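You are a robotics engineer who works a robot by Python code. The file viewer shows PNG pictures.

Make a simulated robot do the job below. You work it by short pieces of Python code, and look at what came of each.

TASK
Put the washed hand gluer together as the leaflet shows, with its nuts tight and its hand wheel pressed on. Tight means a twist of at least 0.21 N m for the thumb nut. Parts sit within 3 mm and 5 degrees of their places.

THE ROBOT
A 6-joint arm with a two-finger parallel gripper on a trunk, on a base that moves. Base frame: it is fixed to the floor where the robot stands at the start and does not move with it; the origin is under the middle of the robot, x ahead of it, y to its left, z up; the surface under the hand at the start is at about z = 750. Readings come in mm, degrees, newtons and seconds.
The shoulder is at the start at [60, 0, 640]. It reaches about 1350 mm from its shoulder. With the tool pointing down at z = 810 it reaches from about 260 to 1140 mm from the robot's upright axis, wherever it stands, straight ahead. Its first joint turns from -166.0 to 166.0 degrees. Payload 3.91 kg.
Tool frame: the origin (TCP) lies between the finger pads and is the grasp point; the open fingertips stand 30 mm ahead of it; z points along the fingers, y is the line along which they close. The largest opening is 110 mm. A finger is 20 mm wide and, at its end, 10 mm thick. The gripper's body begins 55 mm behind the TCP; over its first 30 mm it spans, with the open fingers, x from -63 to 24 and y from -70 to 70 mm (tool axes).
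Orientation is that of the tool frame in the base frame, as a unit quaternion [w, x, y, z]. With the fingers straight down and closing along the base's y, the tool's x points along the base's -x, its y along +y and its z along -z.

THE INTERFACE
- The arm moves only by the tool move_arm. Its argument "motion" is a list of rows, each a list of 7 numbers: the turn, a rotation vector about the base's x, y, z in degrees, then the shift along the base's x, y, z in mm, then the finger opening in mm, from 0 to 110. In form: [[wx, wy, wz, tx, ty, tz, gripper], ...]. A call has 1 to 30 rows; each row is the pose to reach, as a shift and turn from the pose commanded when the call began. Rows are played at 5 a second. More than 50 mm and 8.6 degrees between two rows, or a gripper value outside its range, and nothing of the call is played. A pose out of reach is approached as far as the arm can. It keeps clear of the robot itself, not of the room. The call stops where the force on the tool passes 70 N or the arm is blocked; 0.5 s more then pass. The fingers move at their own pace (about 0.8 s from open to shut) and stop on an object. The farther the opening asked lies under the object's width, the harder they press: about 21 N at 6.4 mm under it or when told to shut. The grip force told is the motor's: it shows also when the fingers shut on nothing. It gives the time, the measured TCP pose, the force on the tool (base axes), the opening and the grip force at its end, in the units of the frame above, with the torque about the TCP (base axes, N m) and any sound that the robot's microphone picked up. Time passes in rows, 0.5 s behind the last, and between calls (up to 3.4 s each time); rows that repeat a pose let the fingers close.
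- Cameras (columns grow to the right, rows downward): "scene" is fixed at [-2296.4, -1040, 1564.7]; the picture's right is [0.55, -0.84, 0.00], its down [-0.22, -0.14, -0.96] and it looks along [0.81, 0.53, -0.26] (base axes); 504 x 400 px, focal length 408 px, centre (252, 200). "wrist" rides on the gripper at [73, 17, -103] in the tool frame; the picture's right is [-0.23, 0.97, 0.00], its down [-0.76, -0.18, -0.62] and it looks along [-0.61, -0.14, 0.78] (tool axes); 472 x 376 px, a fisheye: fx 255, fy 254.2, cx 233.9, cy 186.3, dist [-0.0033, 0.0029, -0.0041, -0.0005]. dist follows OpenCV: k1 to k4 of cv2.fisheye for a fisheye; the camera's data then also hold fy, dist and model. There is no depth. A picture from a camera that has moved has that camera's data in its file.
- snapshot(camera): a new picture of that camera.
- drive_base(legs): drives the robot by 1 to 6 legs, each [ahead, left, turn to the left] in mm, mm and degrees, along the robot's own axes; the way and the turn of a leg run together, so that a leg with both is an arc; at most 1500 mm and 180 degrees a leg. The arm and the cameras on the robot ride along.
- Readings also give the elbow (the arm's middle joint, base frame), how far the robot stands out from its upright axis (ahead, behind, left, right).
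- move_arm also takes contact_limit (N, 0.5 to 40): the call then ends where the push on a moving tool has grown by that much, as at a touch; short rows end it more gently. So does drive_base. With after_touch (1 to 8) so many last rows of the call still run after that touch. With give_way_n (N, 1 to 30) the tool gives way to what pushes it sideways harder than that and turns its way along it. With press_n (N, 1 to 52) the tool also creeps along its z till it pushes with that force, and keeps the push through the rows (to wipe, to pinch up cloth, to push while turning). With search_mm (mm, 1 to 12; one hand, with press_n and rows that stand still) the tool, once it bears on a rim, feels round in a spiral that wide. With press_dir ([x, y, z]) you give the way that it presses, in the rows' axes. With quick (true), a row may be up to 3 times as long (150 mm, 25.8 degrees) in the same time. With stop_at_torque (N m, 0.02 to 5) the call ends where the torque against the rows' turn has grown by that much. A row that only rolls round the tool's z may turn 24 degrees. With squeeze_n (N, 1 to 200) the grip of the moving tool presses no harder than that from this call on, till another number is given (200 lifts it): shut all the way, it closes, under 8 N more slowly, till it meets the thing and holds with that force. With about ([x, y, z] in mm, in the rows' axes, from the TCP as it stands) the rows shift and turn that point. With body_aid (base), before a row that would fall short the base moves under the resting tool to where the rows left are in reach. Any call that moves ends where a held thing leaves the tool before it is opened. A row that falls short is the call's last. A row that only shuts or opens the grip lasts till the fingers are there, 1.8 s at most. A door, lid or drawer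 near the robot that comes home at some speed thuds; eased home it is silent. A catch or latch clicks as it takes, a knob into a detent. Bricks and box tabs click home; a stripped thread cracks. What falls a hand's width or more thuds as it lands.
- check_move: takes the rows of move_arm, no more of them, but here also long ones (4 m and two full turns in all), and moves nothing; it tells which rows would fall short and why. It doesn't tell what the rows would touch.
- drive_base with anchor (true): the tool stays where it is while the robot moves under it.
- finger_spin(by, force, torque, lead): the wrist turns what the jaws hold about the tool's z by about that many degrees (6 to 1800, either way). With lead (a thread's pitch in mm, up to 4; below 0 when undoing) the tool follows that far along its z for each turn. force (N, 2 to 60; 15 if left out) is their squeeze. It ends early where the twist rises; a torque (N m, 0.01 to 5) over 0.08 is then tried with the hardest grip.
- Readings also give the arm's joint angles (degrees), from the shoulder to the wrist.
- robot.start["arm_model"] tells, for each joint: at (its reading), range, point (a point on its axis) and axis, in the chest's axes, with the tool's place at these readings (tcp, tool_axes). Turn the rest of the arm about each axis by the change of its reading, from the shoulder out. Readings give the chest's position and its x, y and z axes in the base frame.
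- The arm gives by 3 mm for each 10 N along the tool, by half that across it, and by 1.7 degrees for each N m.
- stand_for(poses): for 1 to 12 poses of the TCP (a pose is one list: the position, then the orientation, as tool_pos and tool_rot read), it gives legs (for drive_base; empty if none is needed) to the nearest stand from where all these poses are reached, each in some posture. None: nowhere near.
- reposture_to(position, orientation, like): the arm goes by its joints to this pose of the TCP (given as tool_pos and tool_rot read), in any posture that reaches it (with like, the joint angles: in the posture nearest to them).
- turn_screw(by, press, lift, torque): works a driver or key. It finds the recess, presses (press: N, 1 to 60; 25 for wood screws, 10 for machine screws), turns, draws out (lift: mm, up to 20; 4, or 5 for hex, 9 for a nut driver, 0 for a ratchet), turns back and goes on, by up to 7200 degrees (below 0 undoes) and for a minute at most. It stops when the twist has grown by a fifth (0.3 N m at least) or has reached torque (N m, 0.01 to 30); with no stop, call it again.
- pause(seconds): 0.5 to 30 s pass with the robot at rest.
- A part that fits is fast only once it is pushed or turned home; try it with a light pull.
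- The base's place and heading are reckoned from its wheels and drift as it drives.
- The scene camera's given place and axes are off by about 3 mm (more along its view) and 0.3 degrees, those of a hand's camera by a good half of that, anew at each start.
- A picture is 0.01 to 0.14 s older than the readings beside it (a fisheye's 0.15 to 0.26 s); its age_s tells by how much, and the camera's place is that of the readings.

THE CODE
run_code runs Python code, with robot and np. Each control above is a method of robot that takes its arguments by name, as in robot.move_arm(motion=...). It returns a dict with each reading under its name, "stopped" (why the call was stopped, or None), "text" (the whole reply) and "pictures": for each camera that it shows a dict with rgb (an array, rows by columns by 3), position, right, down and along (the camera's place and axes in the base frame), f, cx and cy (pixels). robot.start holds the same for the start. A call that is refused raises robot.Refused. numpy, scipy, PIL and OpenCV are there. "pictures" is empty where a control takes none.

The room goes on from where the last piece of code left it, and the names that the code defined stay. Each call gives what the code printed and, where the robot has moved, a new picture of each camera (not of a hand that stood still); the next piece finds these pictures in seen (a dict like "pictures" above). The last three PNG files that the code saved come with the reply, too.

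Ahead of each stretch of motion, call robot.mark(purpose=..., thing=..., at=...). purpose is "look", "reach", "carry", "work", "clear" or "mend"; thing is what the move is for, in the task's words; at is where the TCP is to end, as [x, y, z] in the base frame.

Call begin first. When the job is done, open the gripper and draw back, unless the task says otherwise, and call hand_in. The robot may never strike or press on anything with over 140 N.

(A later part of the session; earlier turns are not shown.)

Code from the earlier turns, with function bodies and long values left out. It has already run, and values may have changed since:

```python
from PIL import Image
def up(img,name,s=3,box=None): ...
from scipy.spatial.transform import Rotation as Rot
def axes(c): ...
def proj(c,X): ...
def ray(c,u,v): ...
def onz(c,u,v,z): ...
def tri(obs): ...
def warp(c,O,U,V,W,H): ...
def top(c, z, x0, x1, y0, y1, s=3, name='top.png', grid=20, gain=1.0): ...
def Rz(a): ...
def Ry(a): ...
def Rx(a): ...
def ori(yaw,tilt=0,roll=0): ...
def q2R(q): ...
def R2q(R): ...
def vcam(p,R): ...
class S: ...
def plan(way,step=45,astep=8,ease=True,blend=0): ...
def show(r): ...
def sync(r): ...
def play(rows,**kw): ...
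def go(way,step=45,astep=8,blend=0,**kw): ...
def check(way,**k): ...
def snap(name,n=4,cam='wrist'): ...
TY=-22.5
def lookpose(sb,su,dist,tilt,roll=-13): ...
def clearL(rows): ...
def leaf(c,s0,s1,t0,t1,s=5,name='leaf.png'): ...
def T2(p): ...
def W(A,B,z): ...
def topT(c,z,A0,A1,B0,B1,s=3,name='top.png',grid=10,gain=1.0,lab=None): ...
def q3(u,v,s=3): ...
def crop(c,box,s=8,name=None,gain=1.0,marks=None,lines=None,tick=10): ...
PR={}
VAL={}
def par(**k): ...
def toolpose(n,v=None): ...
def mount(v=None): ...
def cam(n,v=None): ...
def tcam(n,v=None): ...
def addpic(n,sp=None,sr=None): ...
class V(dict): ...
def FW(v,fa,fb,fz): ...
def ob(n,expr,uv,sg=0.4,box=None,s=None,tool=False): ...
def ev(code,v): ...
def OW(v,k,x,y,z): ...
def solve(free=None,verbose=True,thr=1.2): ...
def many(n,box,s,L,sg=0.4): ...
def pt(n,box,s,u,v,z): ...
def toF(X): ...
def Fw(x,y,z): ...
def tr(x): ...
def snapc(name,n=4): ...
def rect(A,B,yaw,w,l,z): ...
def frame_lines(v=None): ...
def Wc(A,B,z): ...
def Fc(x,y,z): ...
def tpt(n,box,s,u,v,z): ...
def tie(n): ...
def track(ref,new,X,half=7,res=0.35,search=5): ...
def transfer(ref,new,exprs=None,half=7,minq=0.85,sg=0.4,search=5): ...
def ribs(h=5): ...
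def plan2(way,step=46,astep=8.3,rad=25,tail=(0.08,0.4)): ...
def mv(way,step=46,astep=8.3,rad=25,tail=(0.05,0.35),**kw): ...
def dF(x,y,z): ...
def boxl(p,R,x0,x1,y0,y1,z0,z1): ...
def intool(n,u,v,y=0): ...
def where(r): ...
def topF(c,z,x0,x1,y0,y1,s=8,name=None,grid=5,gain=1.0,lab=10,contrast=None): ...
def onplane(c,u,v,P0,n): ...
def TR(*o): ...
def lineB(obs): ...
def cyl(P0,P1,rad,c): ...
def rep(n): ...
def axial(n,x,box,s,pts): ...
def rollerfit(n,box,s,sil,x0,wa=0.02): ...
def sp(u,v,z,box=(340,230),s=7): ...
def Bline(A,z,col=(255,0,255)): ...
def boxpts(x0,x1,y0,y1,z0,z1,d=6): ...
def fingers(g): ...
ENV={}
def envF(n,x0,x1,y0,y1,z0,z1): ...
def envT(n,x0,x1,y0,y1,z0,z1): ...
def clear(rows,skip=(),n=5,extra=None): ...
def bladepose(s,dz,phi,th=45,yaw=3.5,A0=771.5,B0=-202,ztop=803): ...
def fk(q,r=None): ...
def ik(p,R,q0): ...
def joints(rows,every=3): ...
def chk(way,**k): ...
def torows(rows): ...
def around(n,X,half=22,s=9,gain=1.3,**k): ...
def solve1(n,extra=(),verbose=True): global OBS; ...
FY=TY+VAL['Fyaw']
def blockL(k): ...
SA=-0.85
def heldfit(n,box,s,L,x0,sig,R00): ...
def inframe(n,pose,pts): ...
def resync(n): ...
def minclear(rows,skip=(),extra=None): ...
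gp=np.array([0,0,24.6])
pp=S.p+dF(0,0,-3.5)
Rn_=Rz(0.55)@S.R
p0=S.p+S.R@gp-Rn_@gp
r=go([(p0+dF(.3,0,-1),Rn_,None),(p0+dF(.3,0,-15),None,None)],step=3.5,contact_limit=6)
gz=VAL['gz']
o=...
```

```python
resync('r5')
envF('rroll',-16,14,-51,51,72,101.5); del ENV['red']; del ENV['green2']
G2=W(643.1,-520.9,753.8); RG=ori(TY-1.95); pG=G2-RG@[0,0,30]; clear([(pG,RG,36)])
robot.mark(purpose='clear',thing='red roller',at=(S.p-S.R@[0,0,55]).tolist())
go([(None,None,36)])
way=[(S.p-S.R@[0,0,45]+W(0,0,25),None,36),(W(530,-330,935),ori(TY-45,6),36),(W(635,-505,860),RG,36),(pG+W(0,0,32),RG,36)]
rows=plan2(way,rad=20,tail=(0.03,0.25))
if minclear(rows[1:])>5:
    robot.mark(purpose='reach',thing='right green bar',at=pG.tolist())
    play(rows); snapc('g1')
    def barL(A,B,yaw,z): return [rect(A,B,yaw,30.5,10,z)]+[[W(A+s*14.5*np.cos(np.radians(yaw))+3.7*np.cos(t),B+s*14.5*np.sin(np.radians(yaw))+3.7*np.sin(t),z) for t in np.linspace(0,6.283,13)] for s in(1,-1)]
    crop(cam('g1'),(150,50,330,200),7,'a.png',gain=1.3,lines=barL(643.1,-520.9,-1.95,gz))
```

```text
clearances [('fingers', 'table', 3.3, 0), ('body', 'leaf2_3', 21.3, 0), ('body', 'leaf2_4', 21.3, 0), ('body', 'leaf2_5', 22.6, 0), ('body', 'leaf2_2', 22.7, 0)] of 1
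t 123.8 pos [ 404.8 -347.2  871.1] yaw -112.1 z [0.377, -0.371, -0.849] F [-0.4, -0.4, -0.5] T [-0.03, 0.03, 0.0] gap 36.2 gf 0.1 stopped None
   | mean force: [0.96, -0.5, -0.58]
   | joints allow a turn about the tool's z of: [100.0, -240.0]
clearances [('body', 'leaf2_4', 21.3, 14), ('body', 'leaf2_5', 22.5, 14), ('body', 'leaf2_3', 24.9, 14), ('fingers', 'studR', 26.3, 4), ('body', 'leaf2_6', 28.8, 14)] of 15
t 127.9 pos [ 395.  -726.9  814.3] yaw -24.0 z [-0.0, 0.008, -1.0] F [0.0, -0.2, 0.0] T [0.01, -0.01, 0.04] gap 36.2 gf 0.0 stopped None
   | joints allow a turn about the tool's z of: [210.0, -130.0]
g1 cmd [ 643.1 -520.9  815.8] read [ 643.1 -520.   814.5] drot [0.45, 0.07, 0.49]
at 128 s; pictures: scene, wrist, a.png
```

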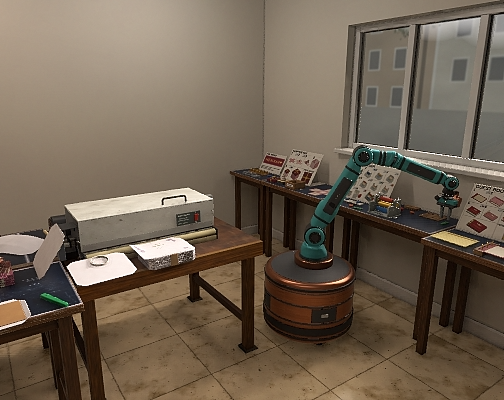

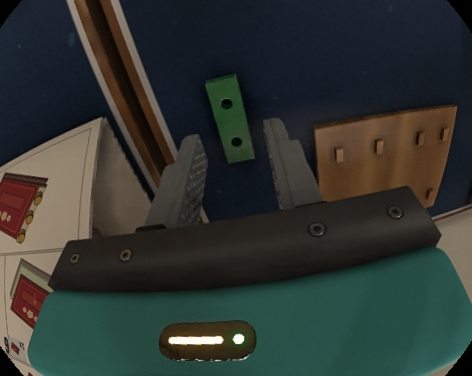

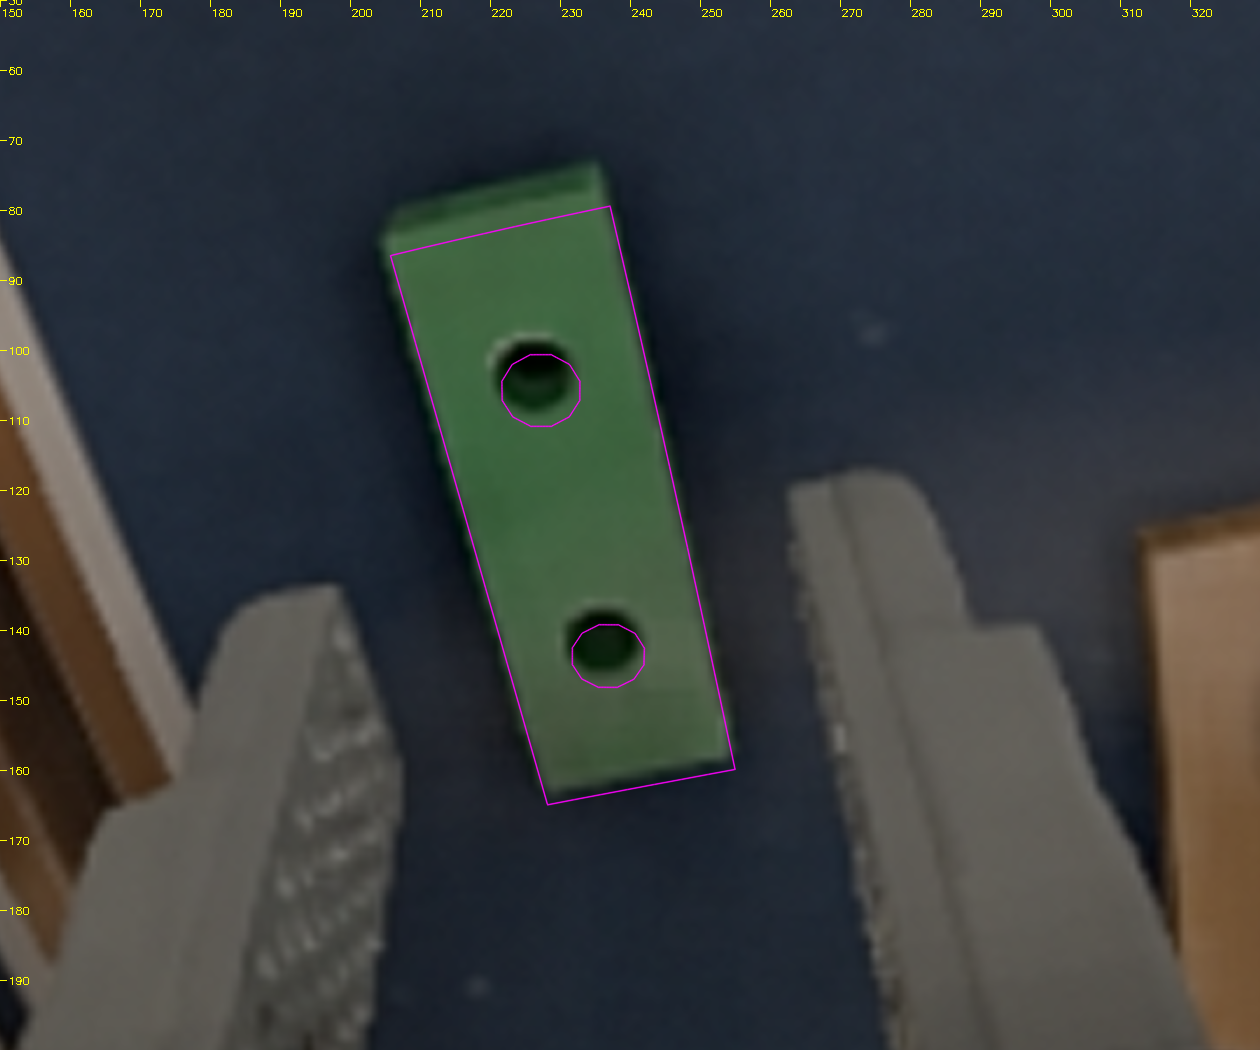

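```python
def setR(n,w=0.8):
    p,R=toolpose(n); S.R=Rot.from_rotvec(w*Rot.from_matrix(R@S.R.T).as_rotvec()).as_matrix()@S.R
resync('g1'); setR('g1',.7)
r=mv([(W(642.3,-520.7,783.8),RG,34)],tail=(0.3,))
assert abs(r['ft_force'][2])<4
r=go([(None,None,5)]); snapc('g2')
RGP=ori(FY)
robot.mark(purpose='carry',thing='right green bar',at=Fw(SA,-75.7,134).tolist())
held=boxpts(-30.5,30.5,-10,10,22.5,32.8,5)
way=[(S.p+W(-10,10,80),None,None),(W(545,-310,925),RGP,None),(Fw(SA,-80,174),RGP,None),(Fw(SA,-75.7,160),RGP,None)]
rows=plan2(way,rad=12,tail=(0.03,0.25))
if minclear(rows[1:],extra=held)>3:
    play(rows); r=robot.pause(seconds=0.5); S.last=r; snapc('g3')
    crop(cam('g3'),(150,10,460,230),4.5,'a.png',gain=1.2,lines=frame_lines());crop(cam('g3'),(185,60,275,200),8,'b.png',gain=1.3)
```

```text
t 128.9 pos [ 394.9 -725.7  784.9] yaw -24.7 z [0.004, 0.001, -1.0] F [-1.3, 0.8, -0.6] T [0.0, -0.01, 0.04] gap 34.4 gf 0.1 stopped None
   | joints allow a turn about the tool's z of: [210.0, -130.0]
t 129.5 pos [ 395.1 -725.6  784.7] yaw -24.7 z [0.002, 0.002, -1.0] F [0.2, -0.6, 1.9] T [-0.03, 0.01, -0.02] gap 19.1 gf 21.2 stopped None
   | mean force: [-0.08, -0.14, 0.47]
   | joints allow a turn about the tool's z of: [210.0, -130.0]
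g2 cmd [ 642.3 -520.7  783.8] read [ 644.2 -520.   784.2] drot [0.06, -0.18, -0.12]
clearances [('held', 'studR', 5.5, 9), ('fingers', 'studR', 8.5, 9), ('held', 'pinR', 17.8, 9), ('fingers', 'pinR', 20.7, 9), ('held', 'highR', 26.1, 9)] of 10
t 132.0 pos [ 386.4 -427.6  920.6] yaw -22.6 z [0.004, -0.003, -1.0] F [1.0, -0.1, -1.1] T [0.02, 0.01, 0.01] gap 19.1 gf 21.3 stopped None
   | joints allow a turn about the tool's z of: [200.0, -140.0]
g3 cmd [ 520.3 -247.6  920.8] read [ 520.9 -246.9  922.8] drot [-0.15, -0.02, 0.01]
at 133 s; pictures: scene, wrist, a.png, b.png
```

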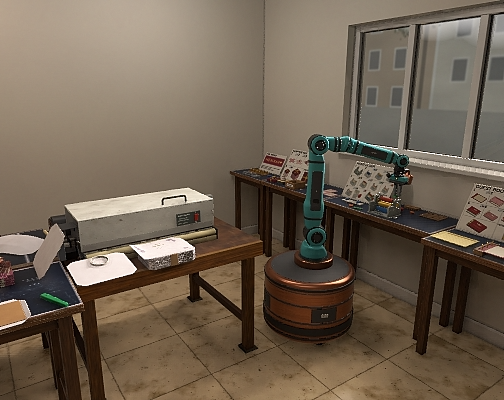

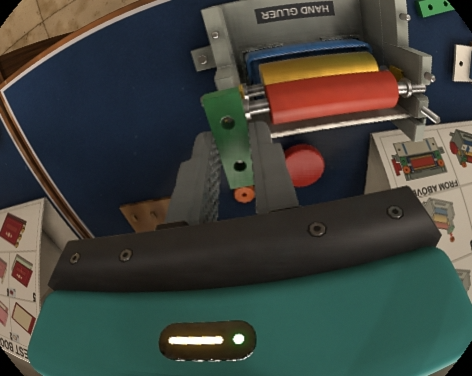

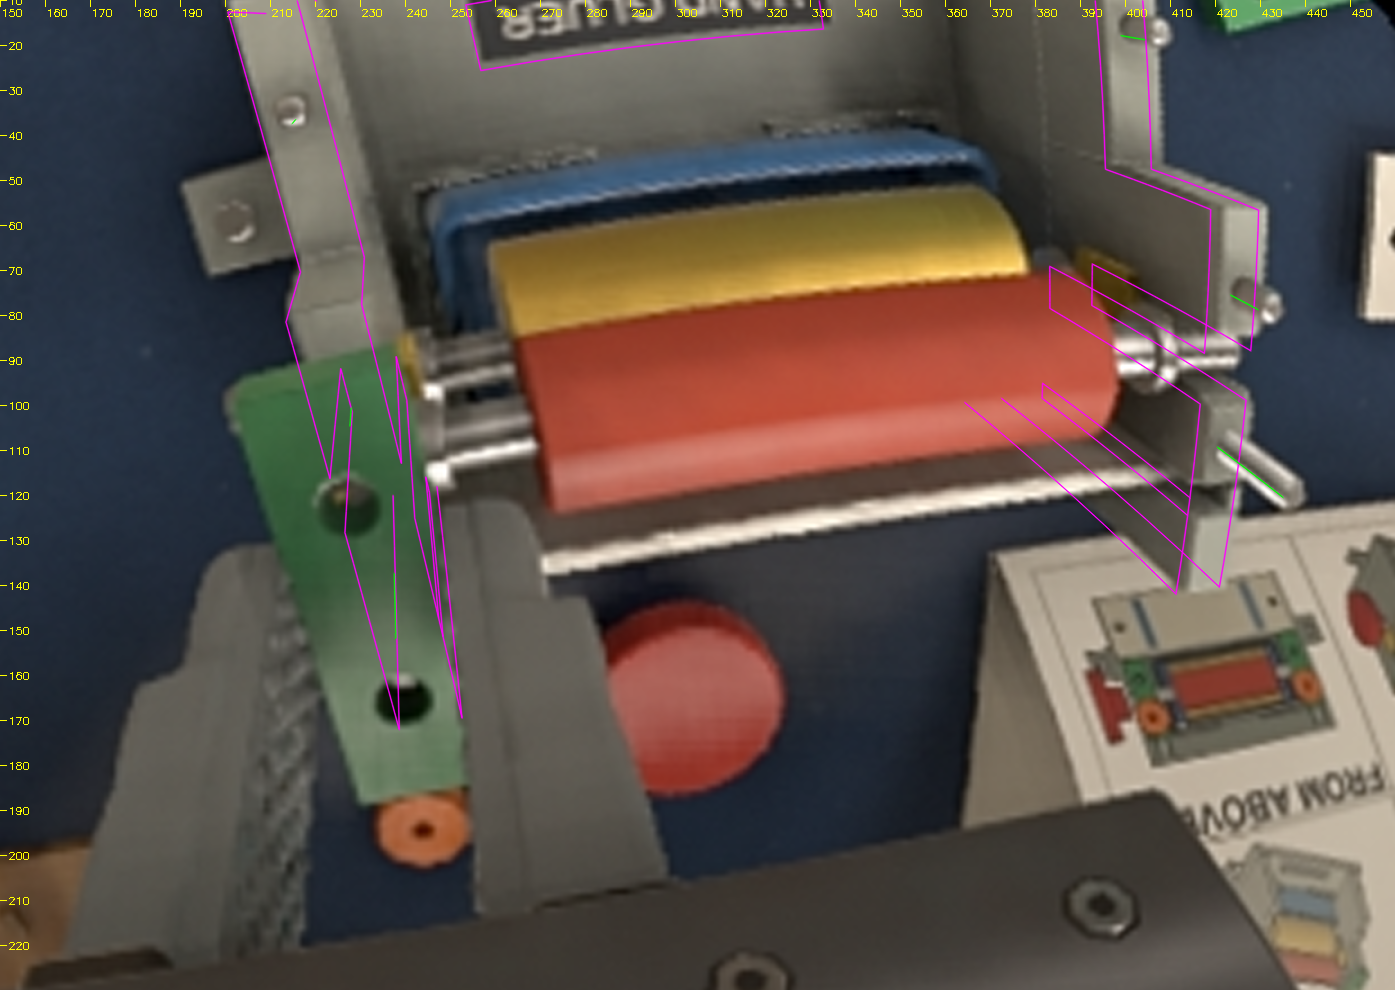

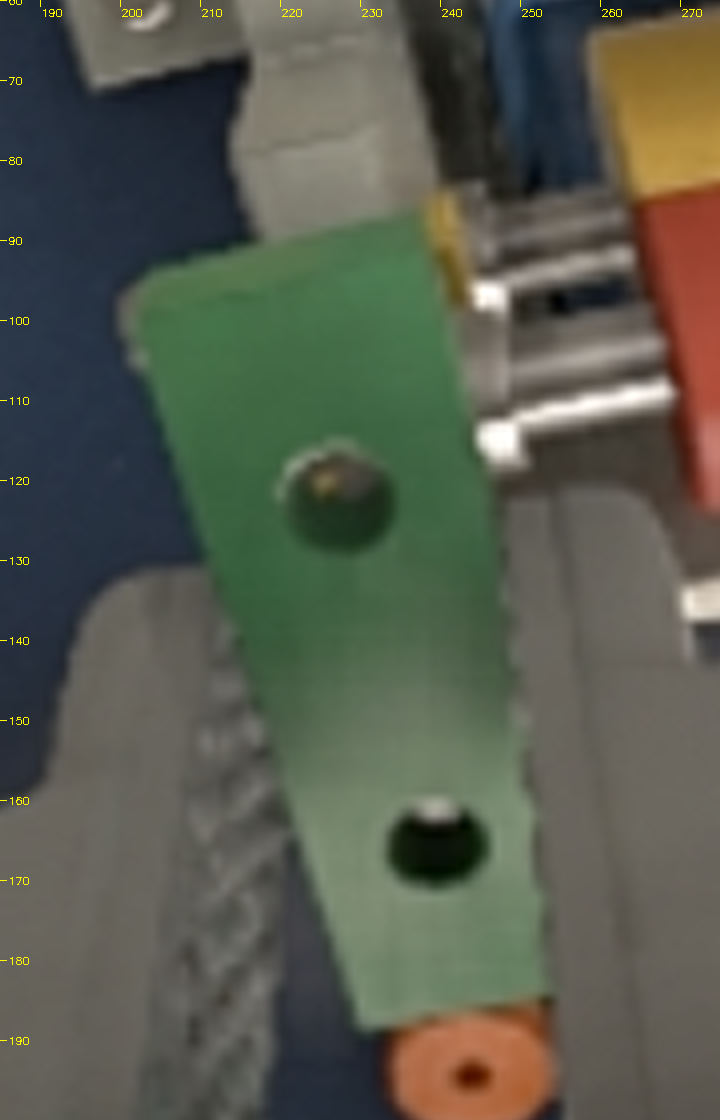

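```python
for k in 'xyz': PR['g3_'+k]=(0,1.2)
bx=((150,10),4.5)
many('g3',*bx,[('F(p1,-bp,h1+hp)',291,111),('F(p1,bp,h1+hp)',1159,32),('F(p2,bp,h2+hp)',1271,305),('F(p3,bp,h2+hs)',1290,493),('F(la1,-lb,0)',481,65),('F(la1,lb,0)',824,24),('F(luga0,-lugb,lugz)',181,182),('F(luga1,-lugb,lugz)',210,277),('W(n2A,n2B,nz)',423,830),('F(ca1,-bo,h1)',301,260),('F(ca1,-bi,h1)',365,248)],.5)
solve1('g3')
R00=RGP.T@Rz(FY)
Lg=[((-14.5,0,0),339,498),((14.5,0,0),438,842),((30.5,-10,0),358,1030),((-30.5,-10,0),134,315),((-30.5,10,0),432,243)]
HG=heldfit('g3',(185,60),8,Lg,[0,0,23.2,0,0,0],[2,.5,1.,.5,1,1],R00)
inframe('g3',HG,dict(front=(-14.5,0,-10),rear=(14.5,0,-10)))
print('targets',VAL['p2'],VAL['p3'],VAL['bp'])
```

```text
[(0.2, 0.4), (-1.4, 0.0), (-0.7, -0.2), (0.5, 0.1), (0.3, -0.7), (0.8, -0.6), (0.2, -0.1), (0.2, 0.0), (-0.4, 0.3), (-0.2, 0.7), (-0.0, 0.1)]
g3 tcp in frame [  1.5 -75.5 160.2] yaw 0.10 z*100 [   0.2   -0.3 -100. ] true-cmd [2.4 0.2 0.2]
held [ 1.2  0.2 23.4  0.  -0.4 -0.3] res [ 0.3 -0.2 -0.2  0.1  0.  -0.1 -0.4  0.1  0.1  0.2]
   front [-14.  -75.4 126.6]
   rear [ 15.  -75.2 126.9]
   axes [[1.0, 0.005, 0.009], [-0.005, 1.0, -0.003], [-0.009, 0.003, 1.0]]
targets -15.37072658790257 13.633614412609925 75.6024901159447
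at 133 s; pictures: none, as the robot has not moved
```

```python
p0=S.p.copy(); Rn_=Rz(0.25)@S.R
r=go([(p0+dF(-1.2,-.3,-2),Rn_,None),(p0+dF(-1.2,-.3,-29),None,None)],step=4.5,contact_limit=4); where(r)
snapc('g4');crop(cam('g4'),(185,60,275,200),8,'b.png',gain=1.3);
```

```text
t 134.7 pos [ 384.  -427.8  895.4] yaw -22.6 z [0.004, -0.003, -1.0] F [-0.4, 0.5, 1.4] T [0.0, -0.01, -0.02] gap 19.1 gf 20.8 stopped stopped in row 7: the force on the tool changed by as much as was asked; the commanded pose now lies on the row's line, as far along as the tool got
   | joints allow a turn about the tool's z of: [200.0, -140.0]
   | stopped in row 7: the force on the tool changed by as much as was asked; the commanded pose now lies on the row's line, as far along as the tool got
F(table) [-0.6  0.3  1.4] T [  3.8  -9.2 -20. ] contact A,B if vertical [6.6 2.7] tcp [ -2.7 -76.3 134.6]
g4 cmd [ 518.5 -248.3  895.4] read [ 521.  -246.9  898.2] drot [-0.01, 0.0, 0.06]
at 135 s; pictures: scene, wrist, b.png
```

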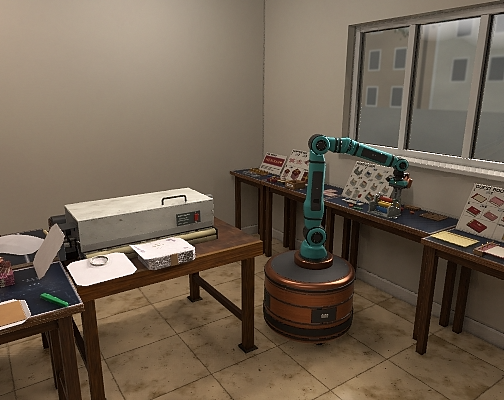

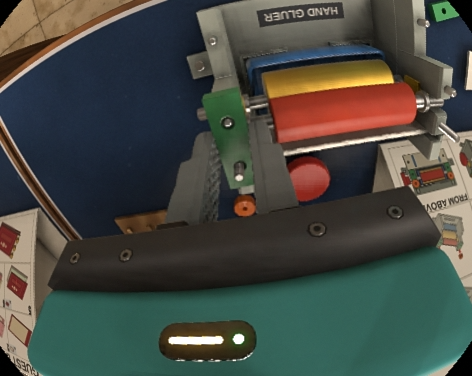

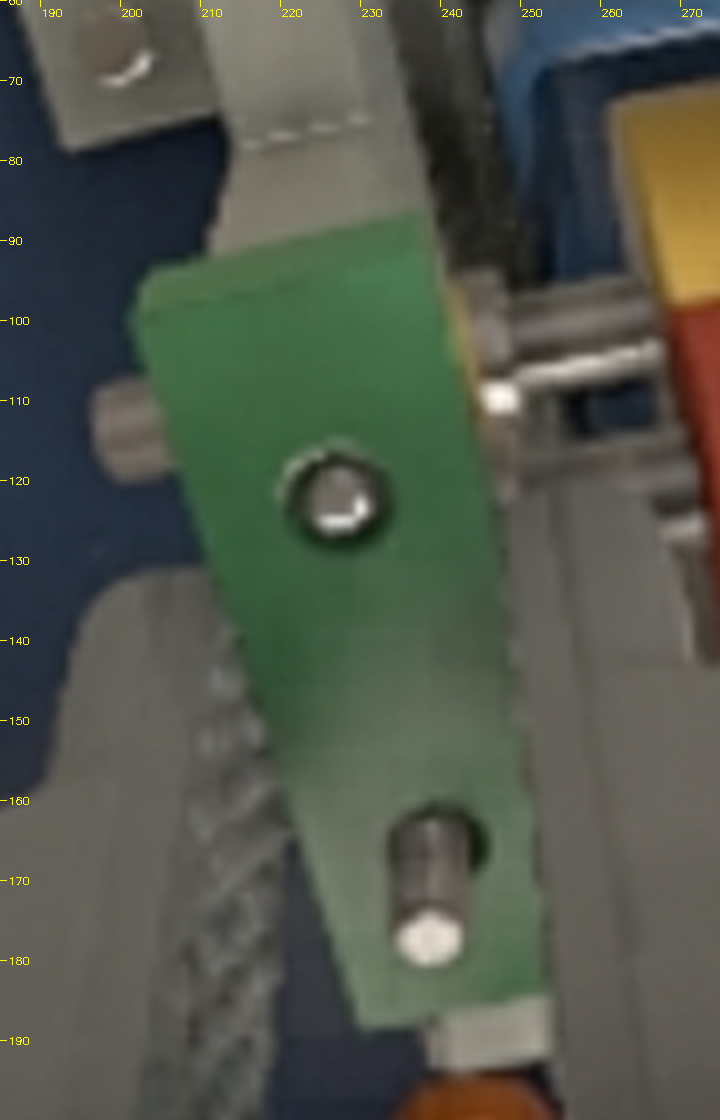

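```python
resync('g4')
envF('barR',-31.5,29.7,-86,-65.5,101,110.5); envT('nut1',442,471,66,94,750,763)
G1=W(449,9.9,753.8); RG=ori(TY+106.2); pG=G1-RG@[0,0,30]; clear([(pG,RG,36)])
robot.mark(purpose='clear',thing='right green bar',at=(S.p+W(0,0,35)).tolist())
go([(None,None,28)])
way=[(S.p+W(0,0,45),None,30),(W(480,-100,935),ori(TY+55),36),(W(449,9.9,890),RG,36),(pG+W(0,0,32),RG,36)]
rows=plan2(way,rad=18,tail=(0.03,0.25)); t=robot.check_move(motion=torows(rows+[(pG,RG,36)]))['text']; print(t)
if minclear(rows[1:])>5 and t.startswith('every'):
    robot.mark(purpose='reach',thing='left green bar',at=pG.tolist())
    play(rows); snapc('g5')
    crop(cam('g5'),(150,50,330,200),7,'a.png',gain=1.3,lines=barL(449,9.9,106.2,gz))
```

```text
clearances [('fingers', 'table', 3.3, 0), ('fingers', 'plate', 11.7, 0), ('cam', 'highL', 34.2, 0), ('fingers', 'nut1', 38.7, 0), ('cam', 'pinL', 40.2, 0)] of 1
t 135.2 pos [ 384.4 -427.9  895. ] yaw -22.6 z [0.002, -0.002, -1.0] F [-0.1, 0.0, 0.5] T [0.01, 0.01, 0.02] gap 28.1 gf 0.0 stopped None
   | mean force: [0.19, 0.2, 0.5]
   | joints allow a turn about the tool's z of: [200.0, -140.0]
every row is in reach
clearances [('fingers', 'plate', 17.9, 15), ('fingers', 'pinL', 25.2, 7), ('fingers', 'studR', 28.7, 0), ('fingers', 'highL', 30.4, 8), ('fingers', 'studL', 31.7, 6)] of 16
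t 139.6 pos [ 417.9 -162.1  816.4] yaw 83.5 z [-0.003, 0.0, -1.0] F [0.5, -0.2, -0.2] T [0.0, -0.03, -0.01] gap 35.2 gf 0.2 stopped None
   | joints allow a turn about the tool's z of: [280.0, -60.0]
g5 cmd [449.    9.9 815.8] read [448.2  10.2 817.4] drot [-0.07, 0.25, -0.08]
at 140 s; pictures: scene, wrist, a.png
```

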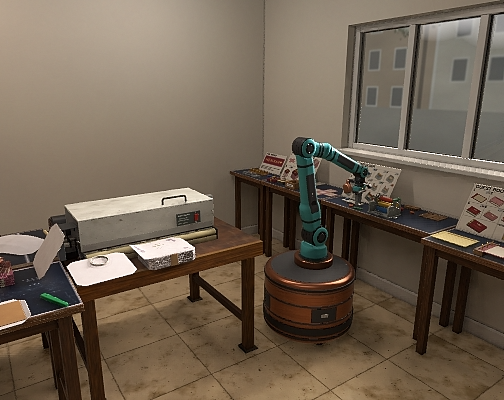

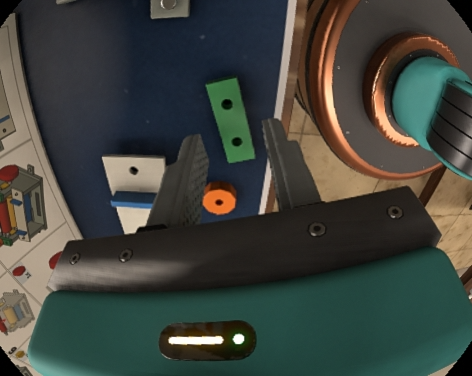

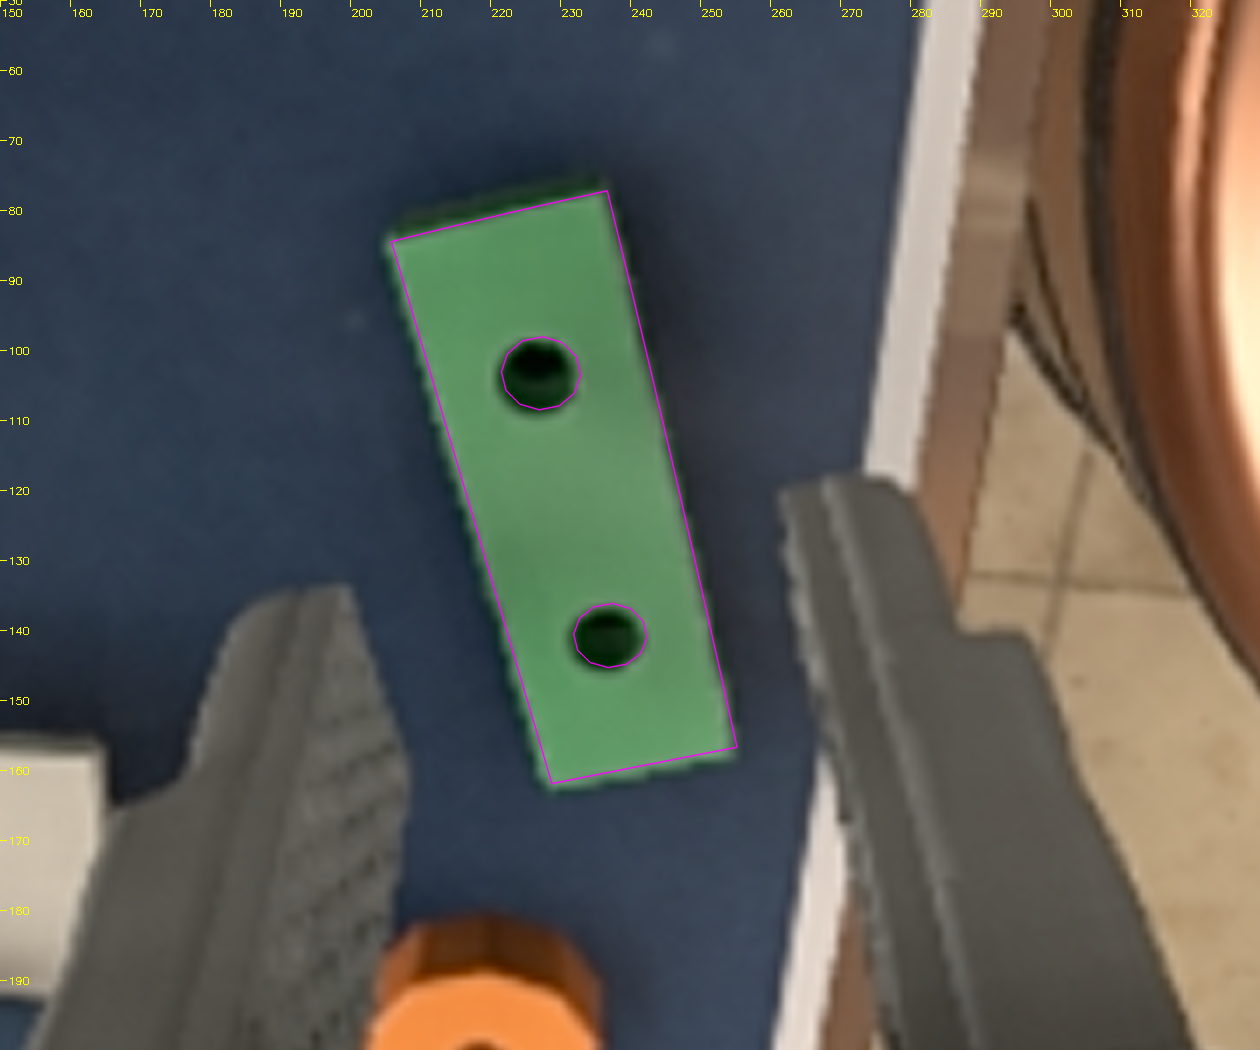

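```python
r=mv([(S.p+W(0.8,0,-32.3),None,34)],tail=(0.3,))
assert abs(r['ft_force'][2])<4
r=go([(None,None,5)]); snapc('g6')
robot.mark(purpose='carry',thing='left green bar',at=Fw(SA,75.7,134).tolist())
way=[(S.p+W(5,0,90),ori(TY+85),None),(W(490,-50,930),ori(TY+35),None),(Fw(SA-3,78,175),RGP,None),(Fw(SA,75.7,160),RGP,None)]
rows=plan2(way,rad=12,tail=(0.03,0.25))
if minclear(rows[1:],extra=held)>3:
    play(rows); r=robot.pause(seconds=0.5); S.last=r; snapc('g7')
    crop(cam('g7'),(30,10,340,230),4.5,'a.png',gain=1.2,lines=frame_lines());crop(cam('g7'),(185,60,275,200),8,'b.png',gain=1.3)
```

```text
t 140.4 pos [ 418.6 -163.2  783.8] yaw 83.7 z [-0.004, -0.001, -1.0] F [0.6, 0.4, 0.1] T [0.0, 0.01, 0.05] gap 34.0 gf 0.0 stopped None
   | joints allow a turn about the tool's z of: [280.0, -60.0]
t 141.2 pos [ 418.7 -163.4  783.7] yaw 83.7 z [-0.004, -0.001, -1.0] F [0.3, -0.1, -0.2] T [0.0, -0.01, 0.01] gap 18.9 gf 21.1 stopped None
   | mean force: [0.07, 0.27, 0.0]
   | joints allow a turn about the tool's z of: [280.0, -60.0]
g6 cmd [449.8   9.9 783.5] read [449.2   9.9 782.9] drot [-0.11, 0.26, 0.05]
clearances [('held', 'studL', 5.5, 13), ('fingers', 'studL', 8.4, 13), ('held', 'pinL', 17.8, 13), ('fingers', 'pinL', 20.7, 13), ('held', 'highL', 26.1, 13)] of 14
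t 144.5 pos [ 444.3 -288.8  919.4] yaw -22.4 z [0.001, 0.006, -1.0] F [-0.6, -0.5, 0.0] T [-0.04, 0.03, 0.01] gap 18.9 gf 21.2 stopped None
   | joints allow a turn about the tool's z of: [180.0, -150.0]
g7 cmd [520.6 -96.2 920.8] read [521.2 -97.1 919.9] drot [0.2, 0.04, 0.27]
at 145 s; pictures: scene, wrist, a.png, b.png
```

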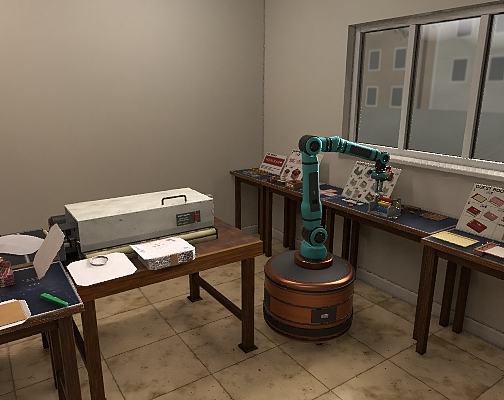

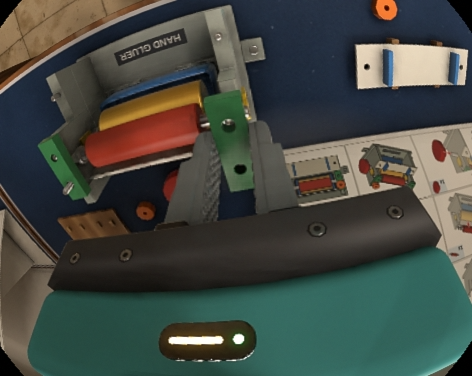

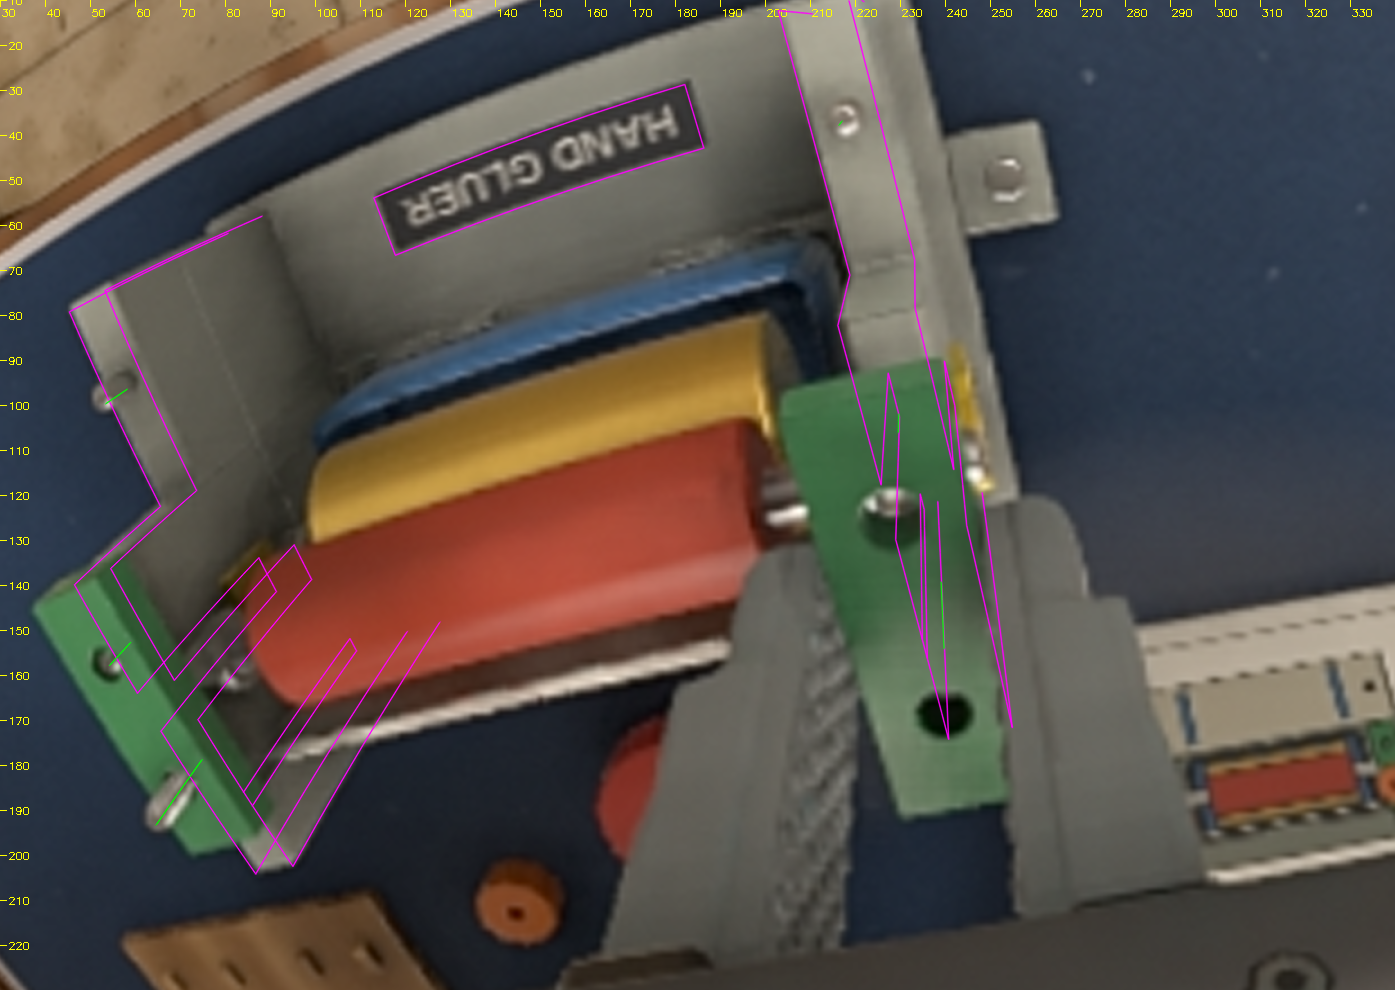

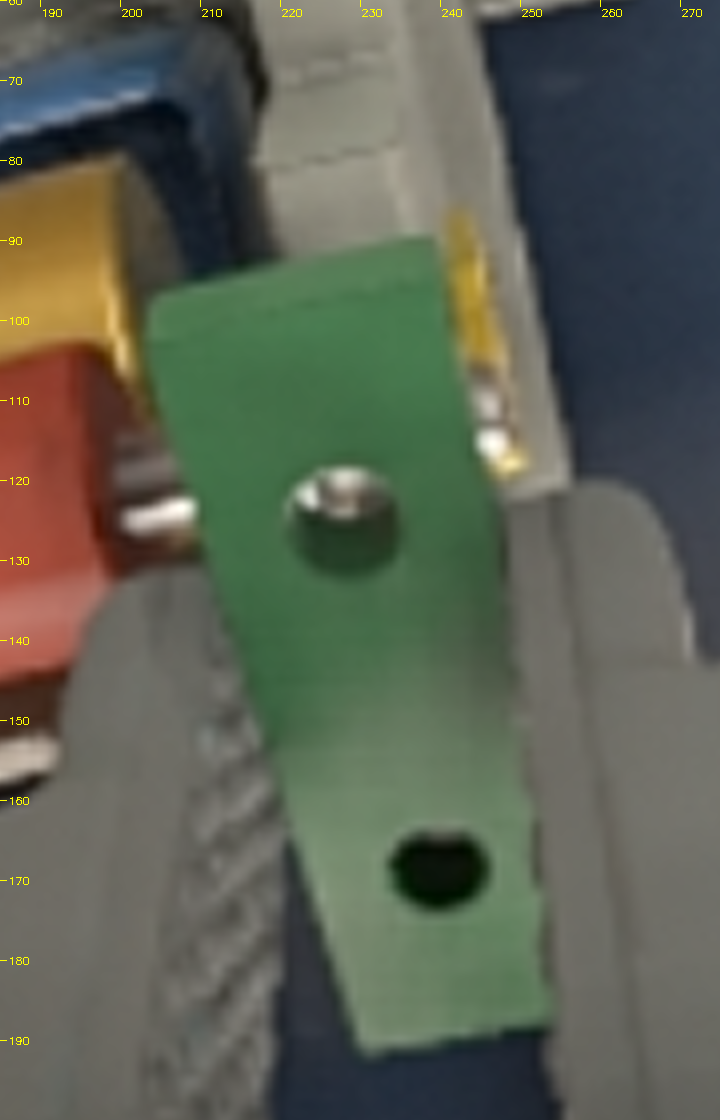

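```python
for k in 'xyz': PR['g7_'+k]=(0,1.2)
bx=((30,10),4.5)
many('g7',*bx,[('F(p1,bp,h1+hp)',846,120),('F(p1,-bp,h1+hp)',104,398),('F(p3,-bp,h2+hs)',160,817),('F(la0,lb,0)',689,80),('F(la1,lb,0)',705,144),('F(la0,-lb,0)',374,195),('F(la1,-lb,0)',396,253),('F(luga0,lugb,lugz)',1039,120),('F(luga1,lugb,lugz)',1060,219),('W(n2A,n2B,nz)',516,913),('F(ca0,-bo,h1)',67,306),('W(d2A,d2B,zt)',1089,76)],.5)
many('g7',(185,60),8,[('F(ca1,bi,h1)',272,78),('F(ca1,bo,h1)',395,57)],.7)
solve1('g7')
Lg=[((-14.5,0,0),345,521),((14.5,0,0),439,868),((30.5,-10,0),362,1056),((-30.5,-10,0),146,335),((-30.5,10,0),442,277)]
HG=heldfit('g7',(185,60),8,Lg,[0,0,22.4,0,0,0],[2,.5,1.,.5,1,1],R00)
inframe('g7',HG,dict(front=(-14.5,0,-8),rear=(14.5,0,-8)))
```

```text
[(-0.3, 0.0), (0.5, 0.1), (-0.9, 1.0), (-0.1, -0.0), (0.5, -0.0), (0.4, -0.4), (0.3, -0.5), (-0.6, -0.2), (-0.7, 0.0), (-0.1, 0.3), (0.7, 0.1), (-0.2, -0.3), (0.9, 0.4), (0.0, -0.2)]
g7 tcp in frame [  0.2  74.  158.7] yaw 0.37 z*100 [  -0.1    0.2 -100. ] true-cmd [ 1.1 -1.7 -1.3]
held [-0.6  0.2 22.7 -0.1 -1.   0.2] res [ 0.5  0.2  0.1  0.1 -0.4 -0.3 -0.6  0.6  0.1 -0.6]
   front [-13.6  74.2 127.8]
   rear [ 15.4  74.3 128.2]
   axes [[1.0, 0.001, 0.016], [-0.001, 1.0, 0.003], [-0.016, -0.003, 1.0]]
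at 145 s; pictures: none, as the robot has not moved
```

```python
p0=S.p.copy()
r=go([(p0+dF(-1.5,1.2,-2),None,None),(p0+dF(-1.5,1.2,-30),None,None)],step=4.5,contact_limit=4); where(r)
snapc('g8');crop(cam('g8'),(185,60,275,200),8,'b.png',gain=1.3);
```

```text
t 147.2 pos [ 442.6 -286.4  894.9] yaw -22.4 z [0.001, 0.004, -1.0] F [0.0, -0.1, 1.6] T [0.01, 0.04, 0.0] gap 18.9 gf 21.2 stopped stopped in row 8: the force on the tool changed by as much as was asked; the commanded pose now lies on the row's line, as far along as the tool got
   | joints allow a turn about the tool's z of: [180.0, -150.0]
   | stopped in row 8: the force on the tool changed by as much as was asked; the commanded pose now lies on the row's line, as far along as the tool got
F(table) [ 0.  -0.1  1.6] T [-6.1 40.8  0. ] contact A,B if vertical [-25.5  -3.8] tcp [ -3.   76.7 134.1]
g8 cmd [518.5 -95.2 894.9] read [519.7 -96.3 895.5] drot [0.02, -0.01, 0.07]
at 147 s; pictures: scene, wrist, b.png
```

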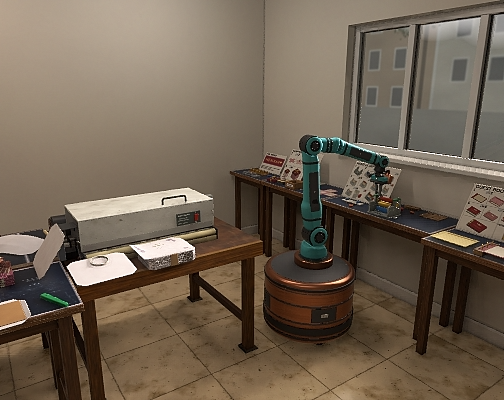

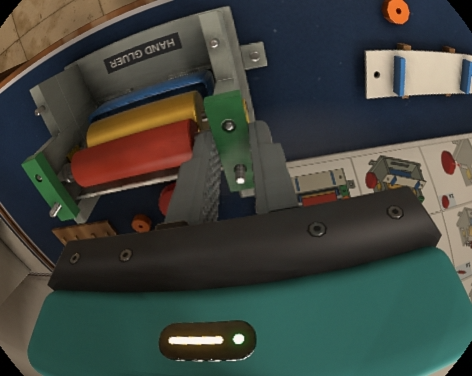

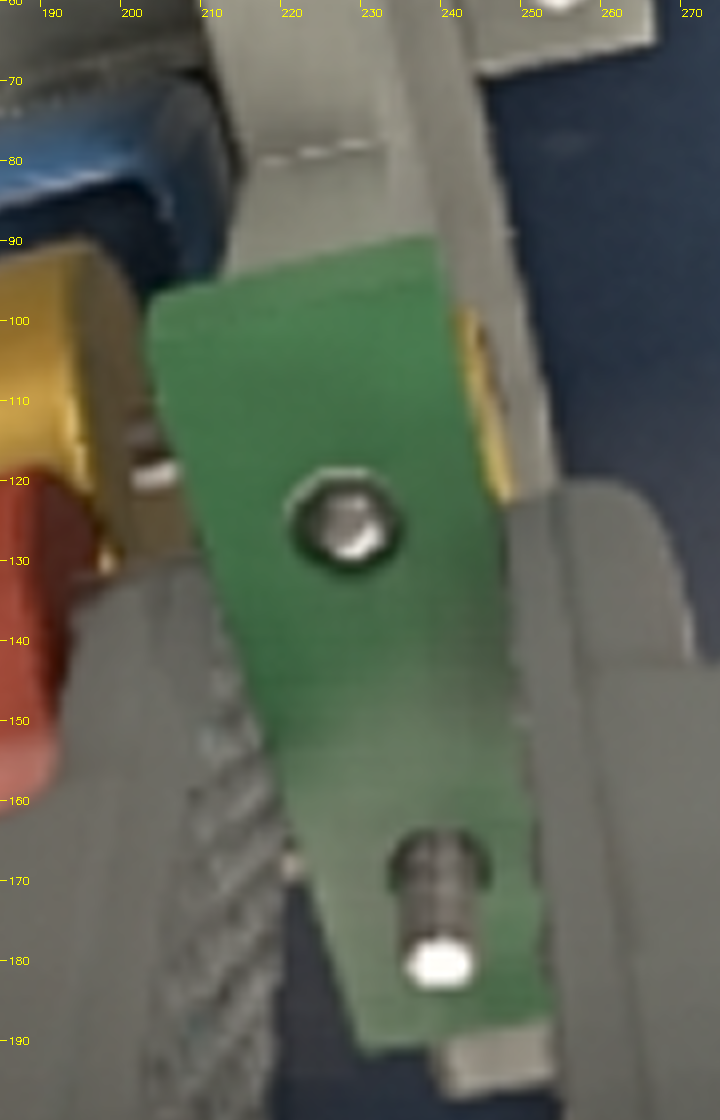

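```python
c=cam('b5'); cr=[463,490,515,540,565,591,617,643,670,697,723,750,778,805,835,865]; xs=np.interp(cr,[463,865],[636,697])
zs=[]
for u,v in zip(xs,cr):
    d=ray(c,60+u/4,v/4); o=c['position']; P0=Fw(VAL['p3']+2.0,-VAL['bp']-2.1,0); t=((P0-o)[:2]@d[:2])/(d[:2]@d[:2]); zs.append((o+d*t)[2]-VAL['Fz'])
print(np.round(zs,1),np.polyfit(range(len(zs)),zs,1)[0])
resync('g8')
envF('barL',-31.5,29.7,65.5,86,101,110.5); del ENV['nut1']
N1=W(456.2,80,754.3); RN=ori(TY-18); pN=N1-RN@[0,0,30]; clear([(pN,RN,44)])
robot.mark(purpose='clear',thing='left green bar',at=(S.p+W(0,0,30)).tolist())
go([(None,None,28)])
way=[(S.p+W(0,0,40),None,32),(W(480,10,915),ori(TY-10),44),(W(456.2,80,850),RN,44),(pN+W(0,0,32),RN,44)]
rows=plan2(way,rad=18,tail=(0.03,0.25))
if minclear(rows[1:])>5:
    robot.mark(purpose='reach',thing='left thumb nut',at=pN.tolist())
    play(rows); snapc('n1')
    def nutL(A,B,ph,z): return [[W(A+14*np.cos(t),B+14*np.sin(t),z) for t in np.radians(ph+18+36*np.arange(11))],[W(A+3.2*np.cos(t),B+3.2*np.sin(t),z) for t in np.linspace(0,6.283,13)]]
    crop(cam('n1'),(180,70,290,170),10,'a.png',gain=1.0,lines=nutL(456.2,80,0,VAL['nz']))
```

```text
[101.9 103.2 104.3 105.5 106.6 107.8 108.9 110.  111.2 112.3 113.4 114.5 115.6 116.7 118.  119.2] 1.1384681677457202
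clearances [('fingers', 'table', 3.8, 0), ('fingers', 'plate', 12.8, 0), ('copper', 'plate', 32.6, 0), ('copper', 'leaflet1', 56.9, 0), ('body', 'plate', 57.3, 0)] of 1
t 147.8 pos [ 442.1 -286.8  894.6] yaw -22.4 z [-0.001, 0.006, -1.0] F [-0.5, 0.1, 0.2] T [0.01, 0.0, 0.01] gap 28.1 gf 0.1 stopped None
   | mean force: [0.21, -0.13, 0.33]
   | joints allow a turn about the tool's z of: [180.0, -150.0]
clearances [('fingers', 'plate', 15.0, 6), ('fingers', 'barL', 27.0, 0), ('fingers', 'pinL', 31.7, 0), ('fingers', 'studL', 33.9, 0), ('fingers', 'table', 35.8, 6)] of 7
t 149.8 pos [451.5 -99.9 816.4] yaw -40.6 z [-0.006, -0.004, -1.0] F [0.3, -0.3, 0.5] T [-0.02, 0.01, 0.01] gap 44.2 gf 0.0 stopped None
   | joints allow a turn about the tool's z of: [140.0, -200.0]
n1 cmd [456.2  80.  816.3] read [456.9  79.7 817.7] drot [-0.17, 0.35, -0.06]
at 150 s; pictures: scene, wrist, a.png
```

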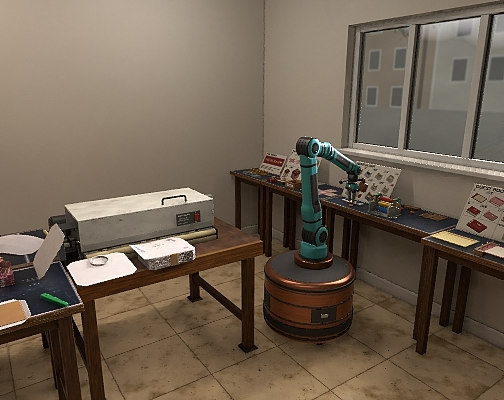

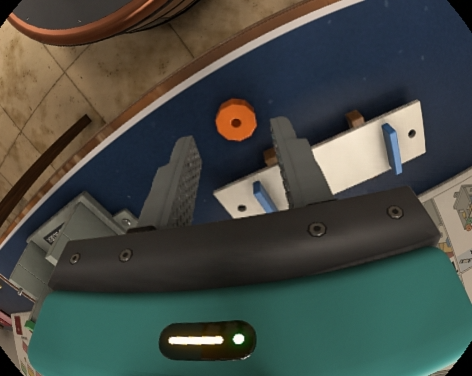

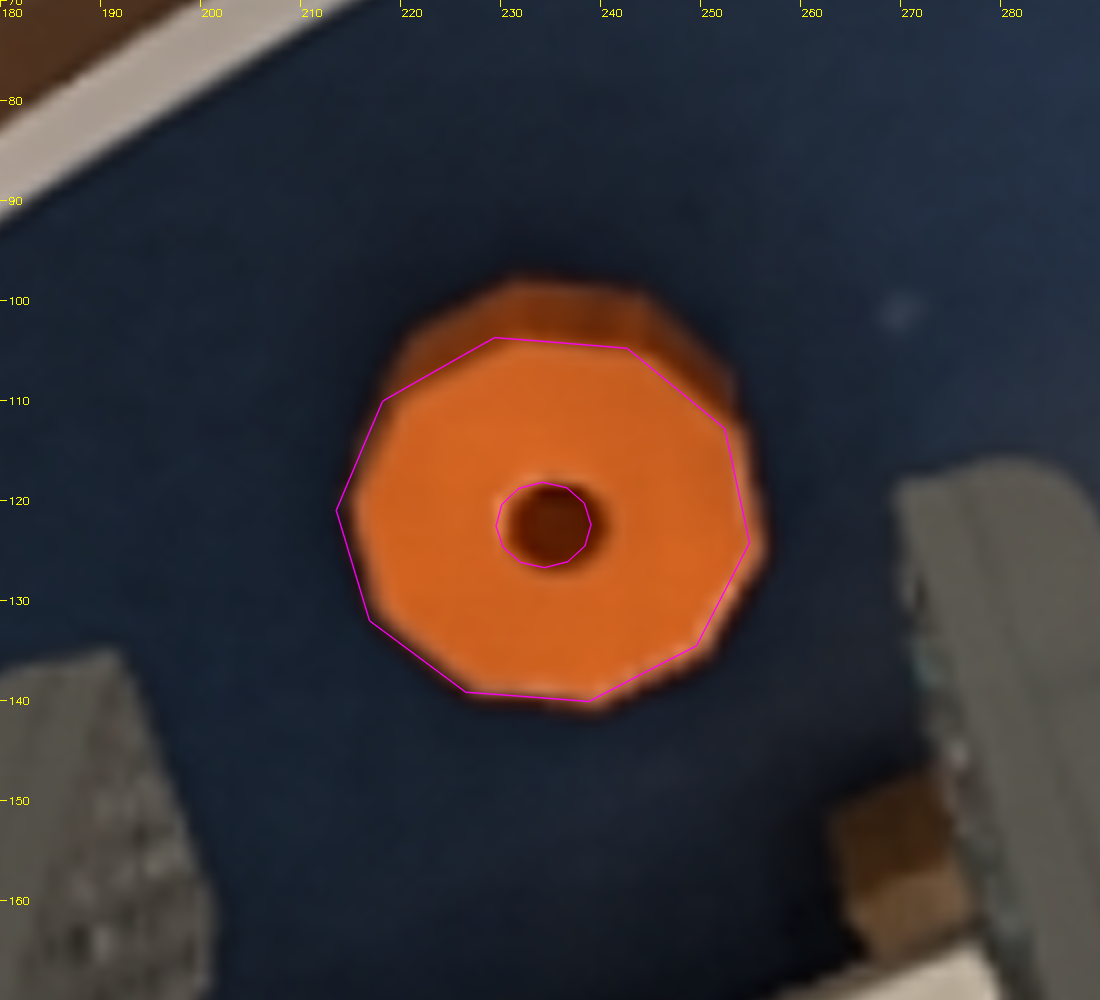

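```python
p,R=toolpose('n1'); Xn=onz(cam('n1'),235.7,122.6,VAL['nz']); print(T2(Xn),T2(Xn-p))
d=Xn-p; setR('n1',.8)
r=mv([(S.p+np.array([d[0],d[1],-32.5]),RN,42)],tail=(0.3,))
assert abs(r['ft_force'][2])<4
r=go([(None,None,10)]); snapc('n2')
robot.mark(purpose='carry',thing='left thumb nut',at=Fw(13.6,75.6,153).tolist())
held=boxpts(-13,13,-13,13,21,33,5)
RNP=ori(FY-18)
way=[(S.p+W(5,-8,90),None,None),(W(505,-30,928),RNP,None),(Fw(13.6,80,172),RNP,None),(Fw(13.6,75.6,161),RNP,None)]
rows=plan2(way,rad=10,tail=(0.03,0.25))
if minclear(rows[1:],extra=held)>3:
    play(rows); r=robot.pause(seconds=0.5); S.last=r; snapc('n3')
    crop(cam('n3'),(20,10,340,240),4.3,'a.png',gain=1.2,lines=frame_lines());crop(cam('n3'),(185,90,285,190),10,'b.png',gain=1.1)
```

```text
[456.8  80.8 762.4] [ -0.1   1.  -55.4]
t 150.8 pos [453.8 -98.5 783.5] yaw -40.7 z [-0.004, 0.001, -1.0] F [0.2, -0.2, 0.2] T [0.02, 0.02, 0.02] gap 42.9 gf 0.0 stopped None
   | joints allow a turn about the tool's z of: [140.0, -200.0]
t 151.6 pos [452.7 -98.2 783.5] yaw -40.7 z [-0.006, 0.0, -1.0] F [0.0, -0.3, 0.6] T [-0.01, -0.03, 0.02] gap 25.9 gf 20.4 stopped None
   | mean force: [-0.14, 0.14, -0.17]
   | joints allow a turn about the tool's z of: [140.0, -200.0]
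n2 cmd [456.1  81.  783.8] read [456.9  79.6 783.9] drot [0.04, 0.14, -0.08]
clearances [('held', 'studL', 6.3, 7), ('fingers', 'studL', 9.4, 7), ('held', 'barL', 17.5, 7), ('fingers', 'barL', 20.5, 7), ('held', 'pinL', 21.8, 7)] of 8
t 153.8 pos [ 459.8 -293.1  921.2] yaw -40.7 z [-0.006, 0.002, -1.0] F [0.2, -0.5, 0.3] T [0.01, -0.03, 0.03] gap 25.9 gf 21.4 stopped None
   | joints allow a turn about the tool's z of: [160.0, -170.0]
n3 cmd [535.1 -96.4 921.8] read [535.6 -96.9 922.7] drot [0.08, 0.2, -0.01]
at 154 s; pictures: scene, wrist, a.png, b.png
```

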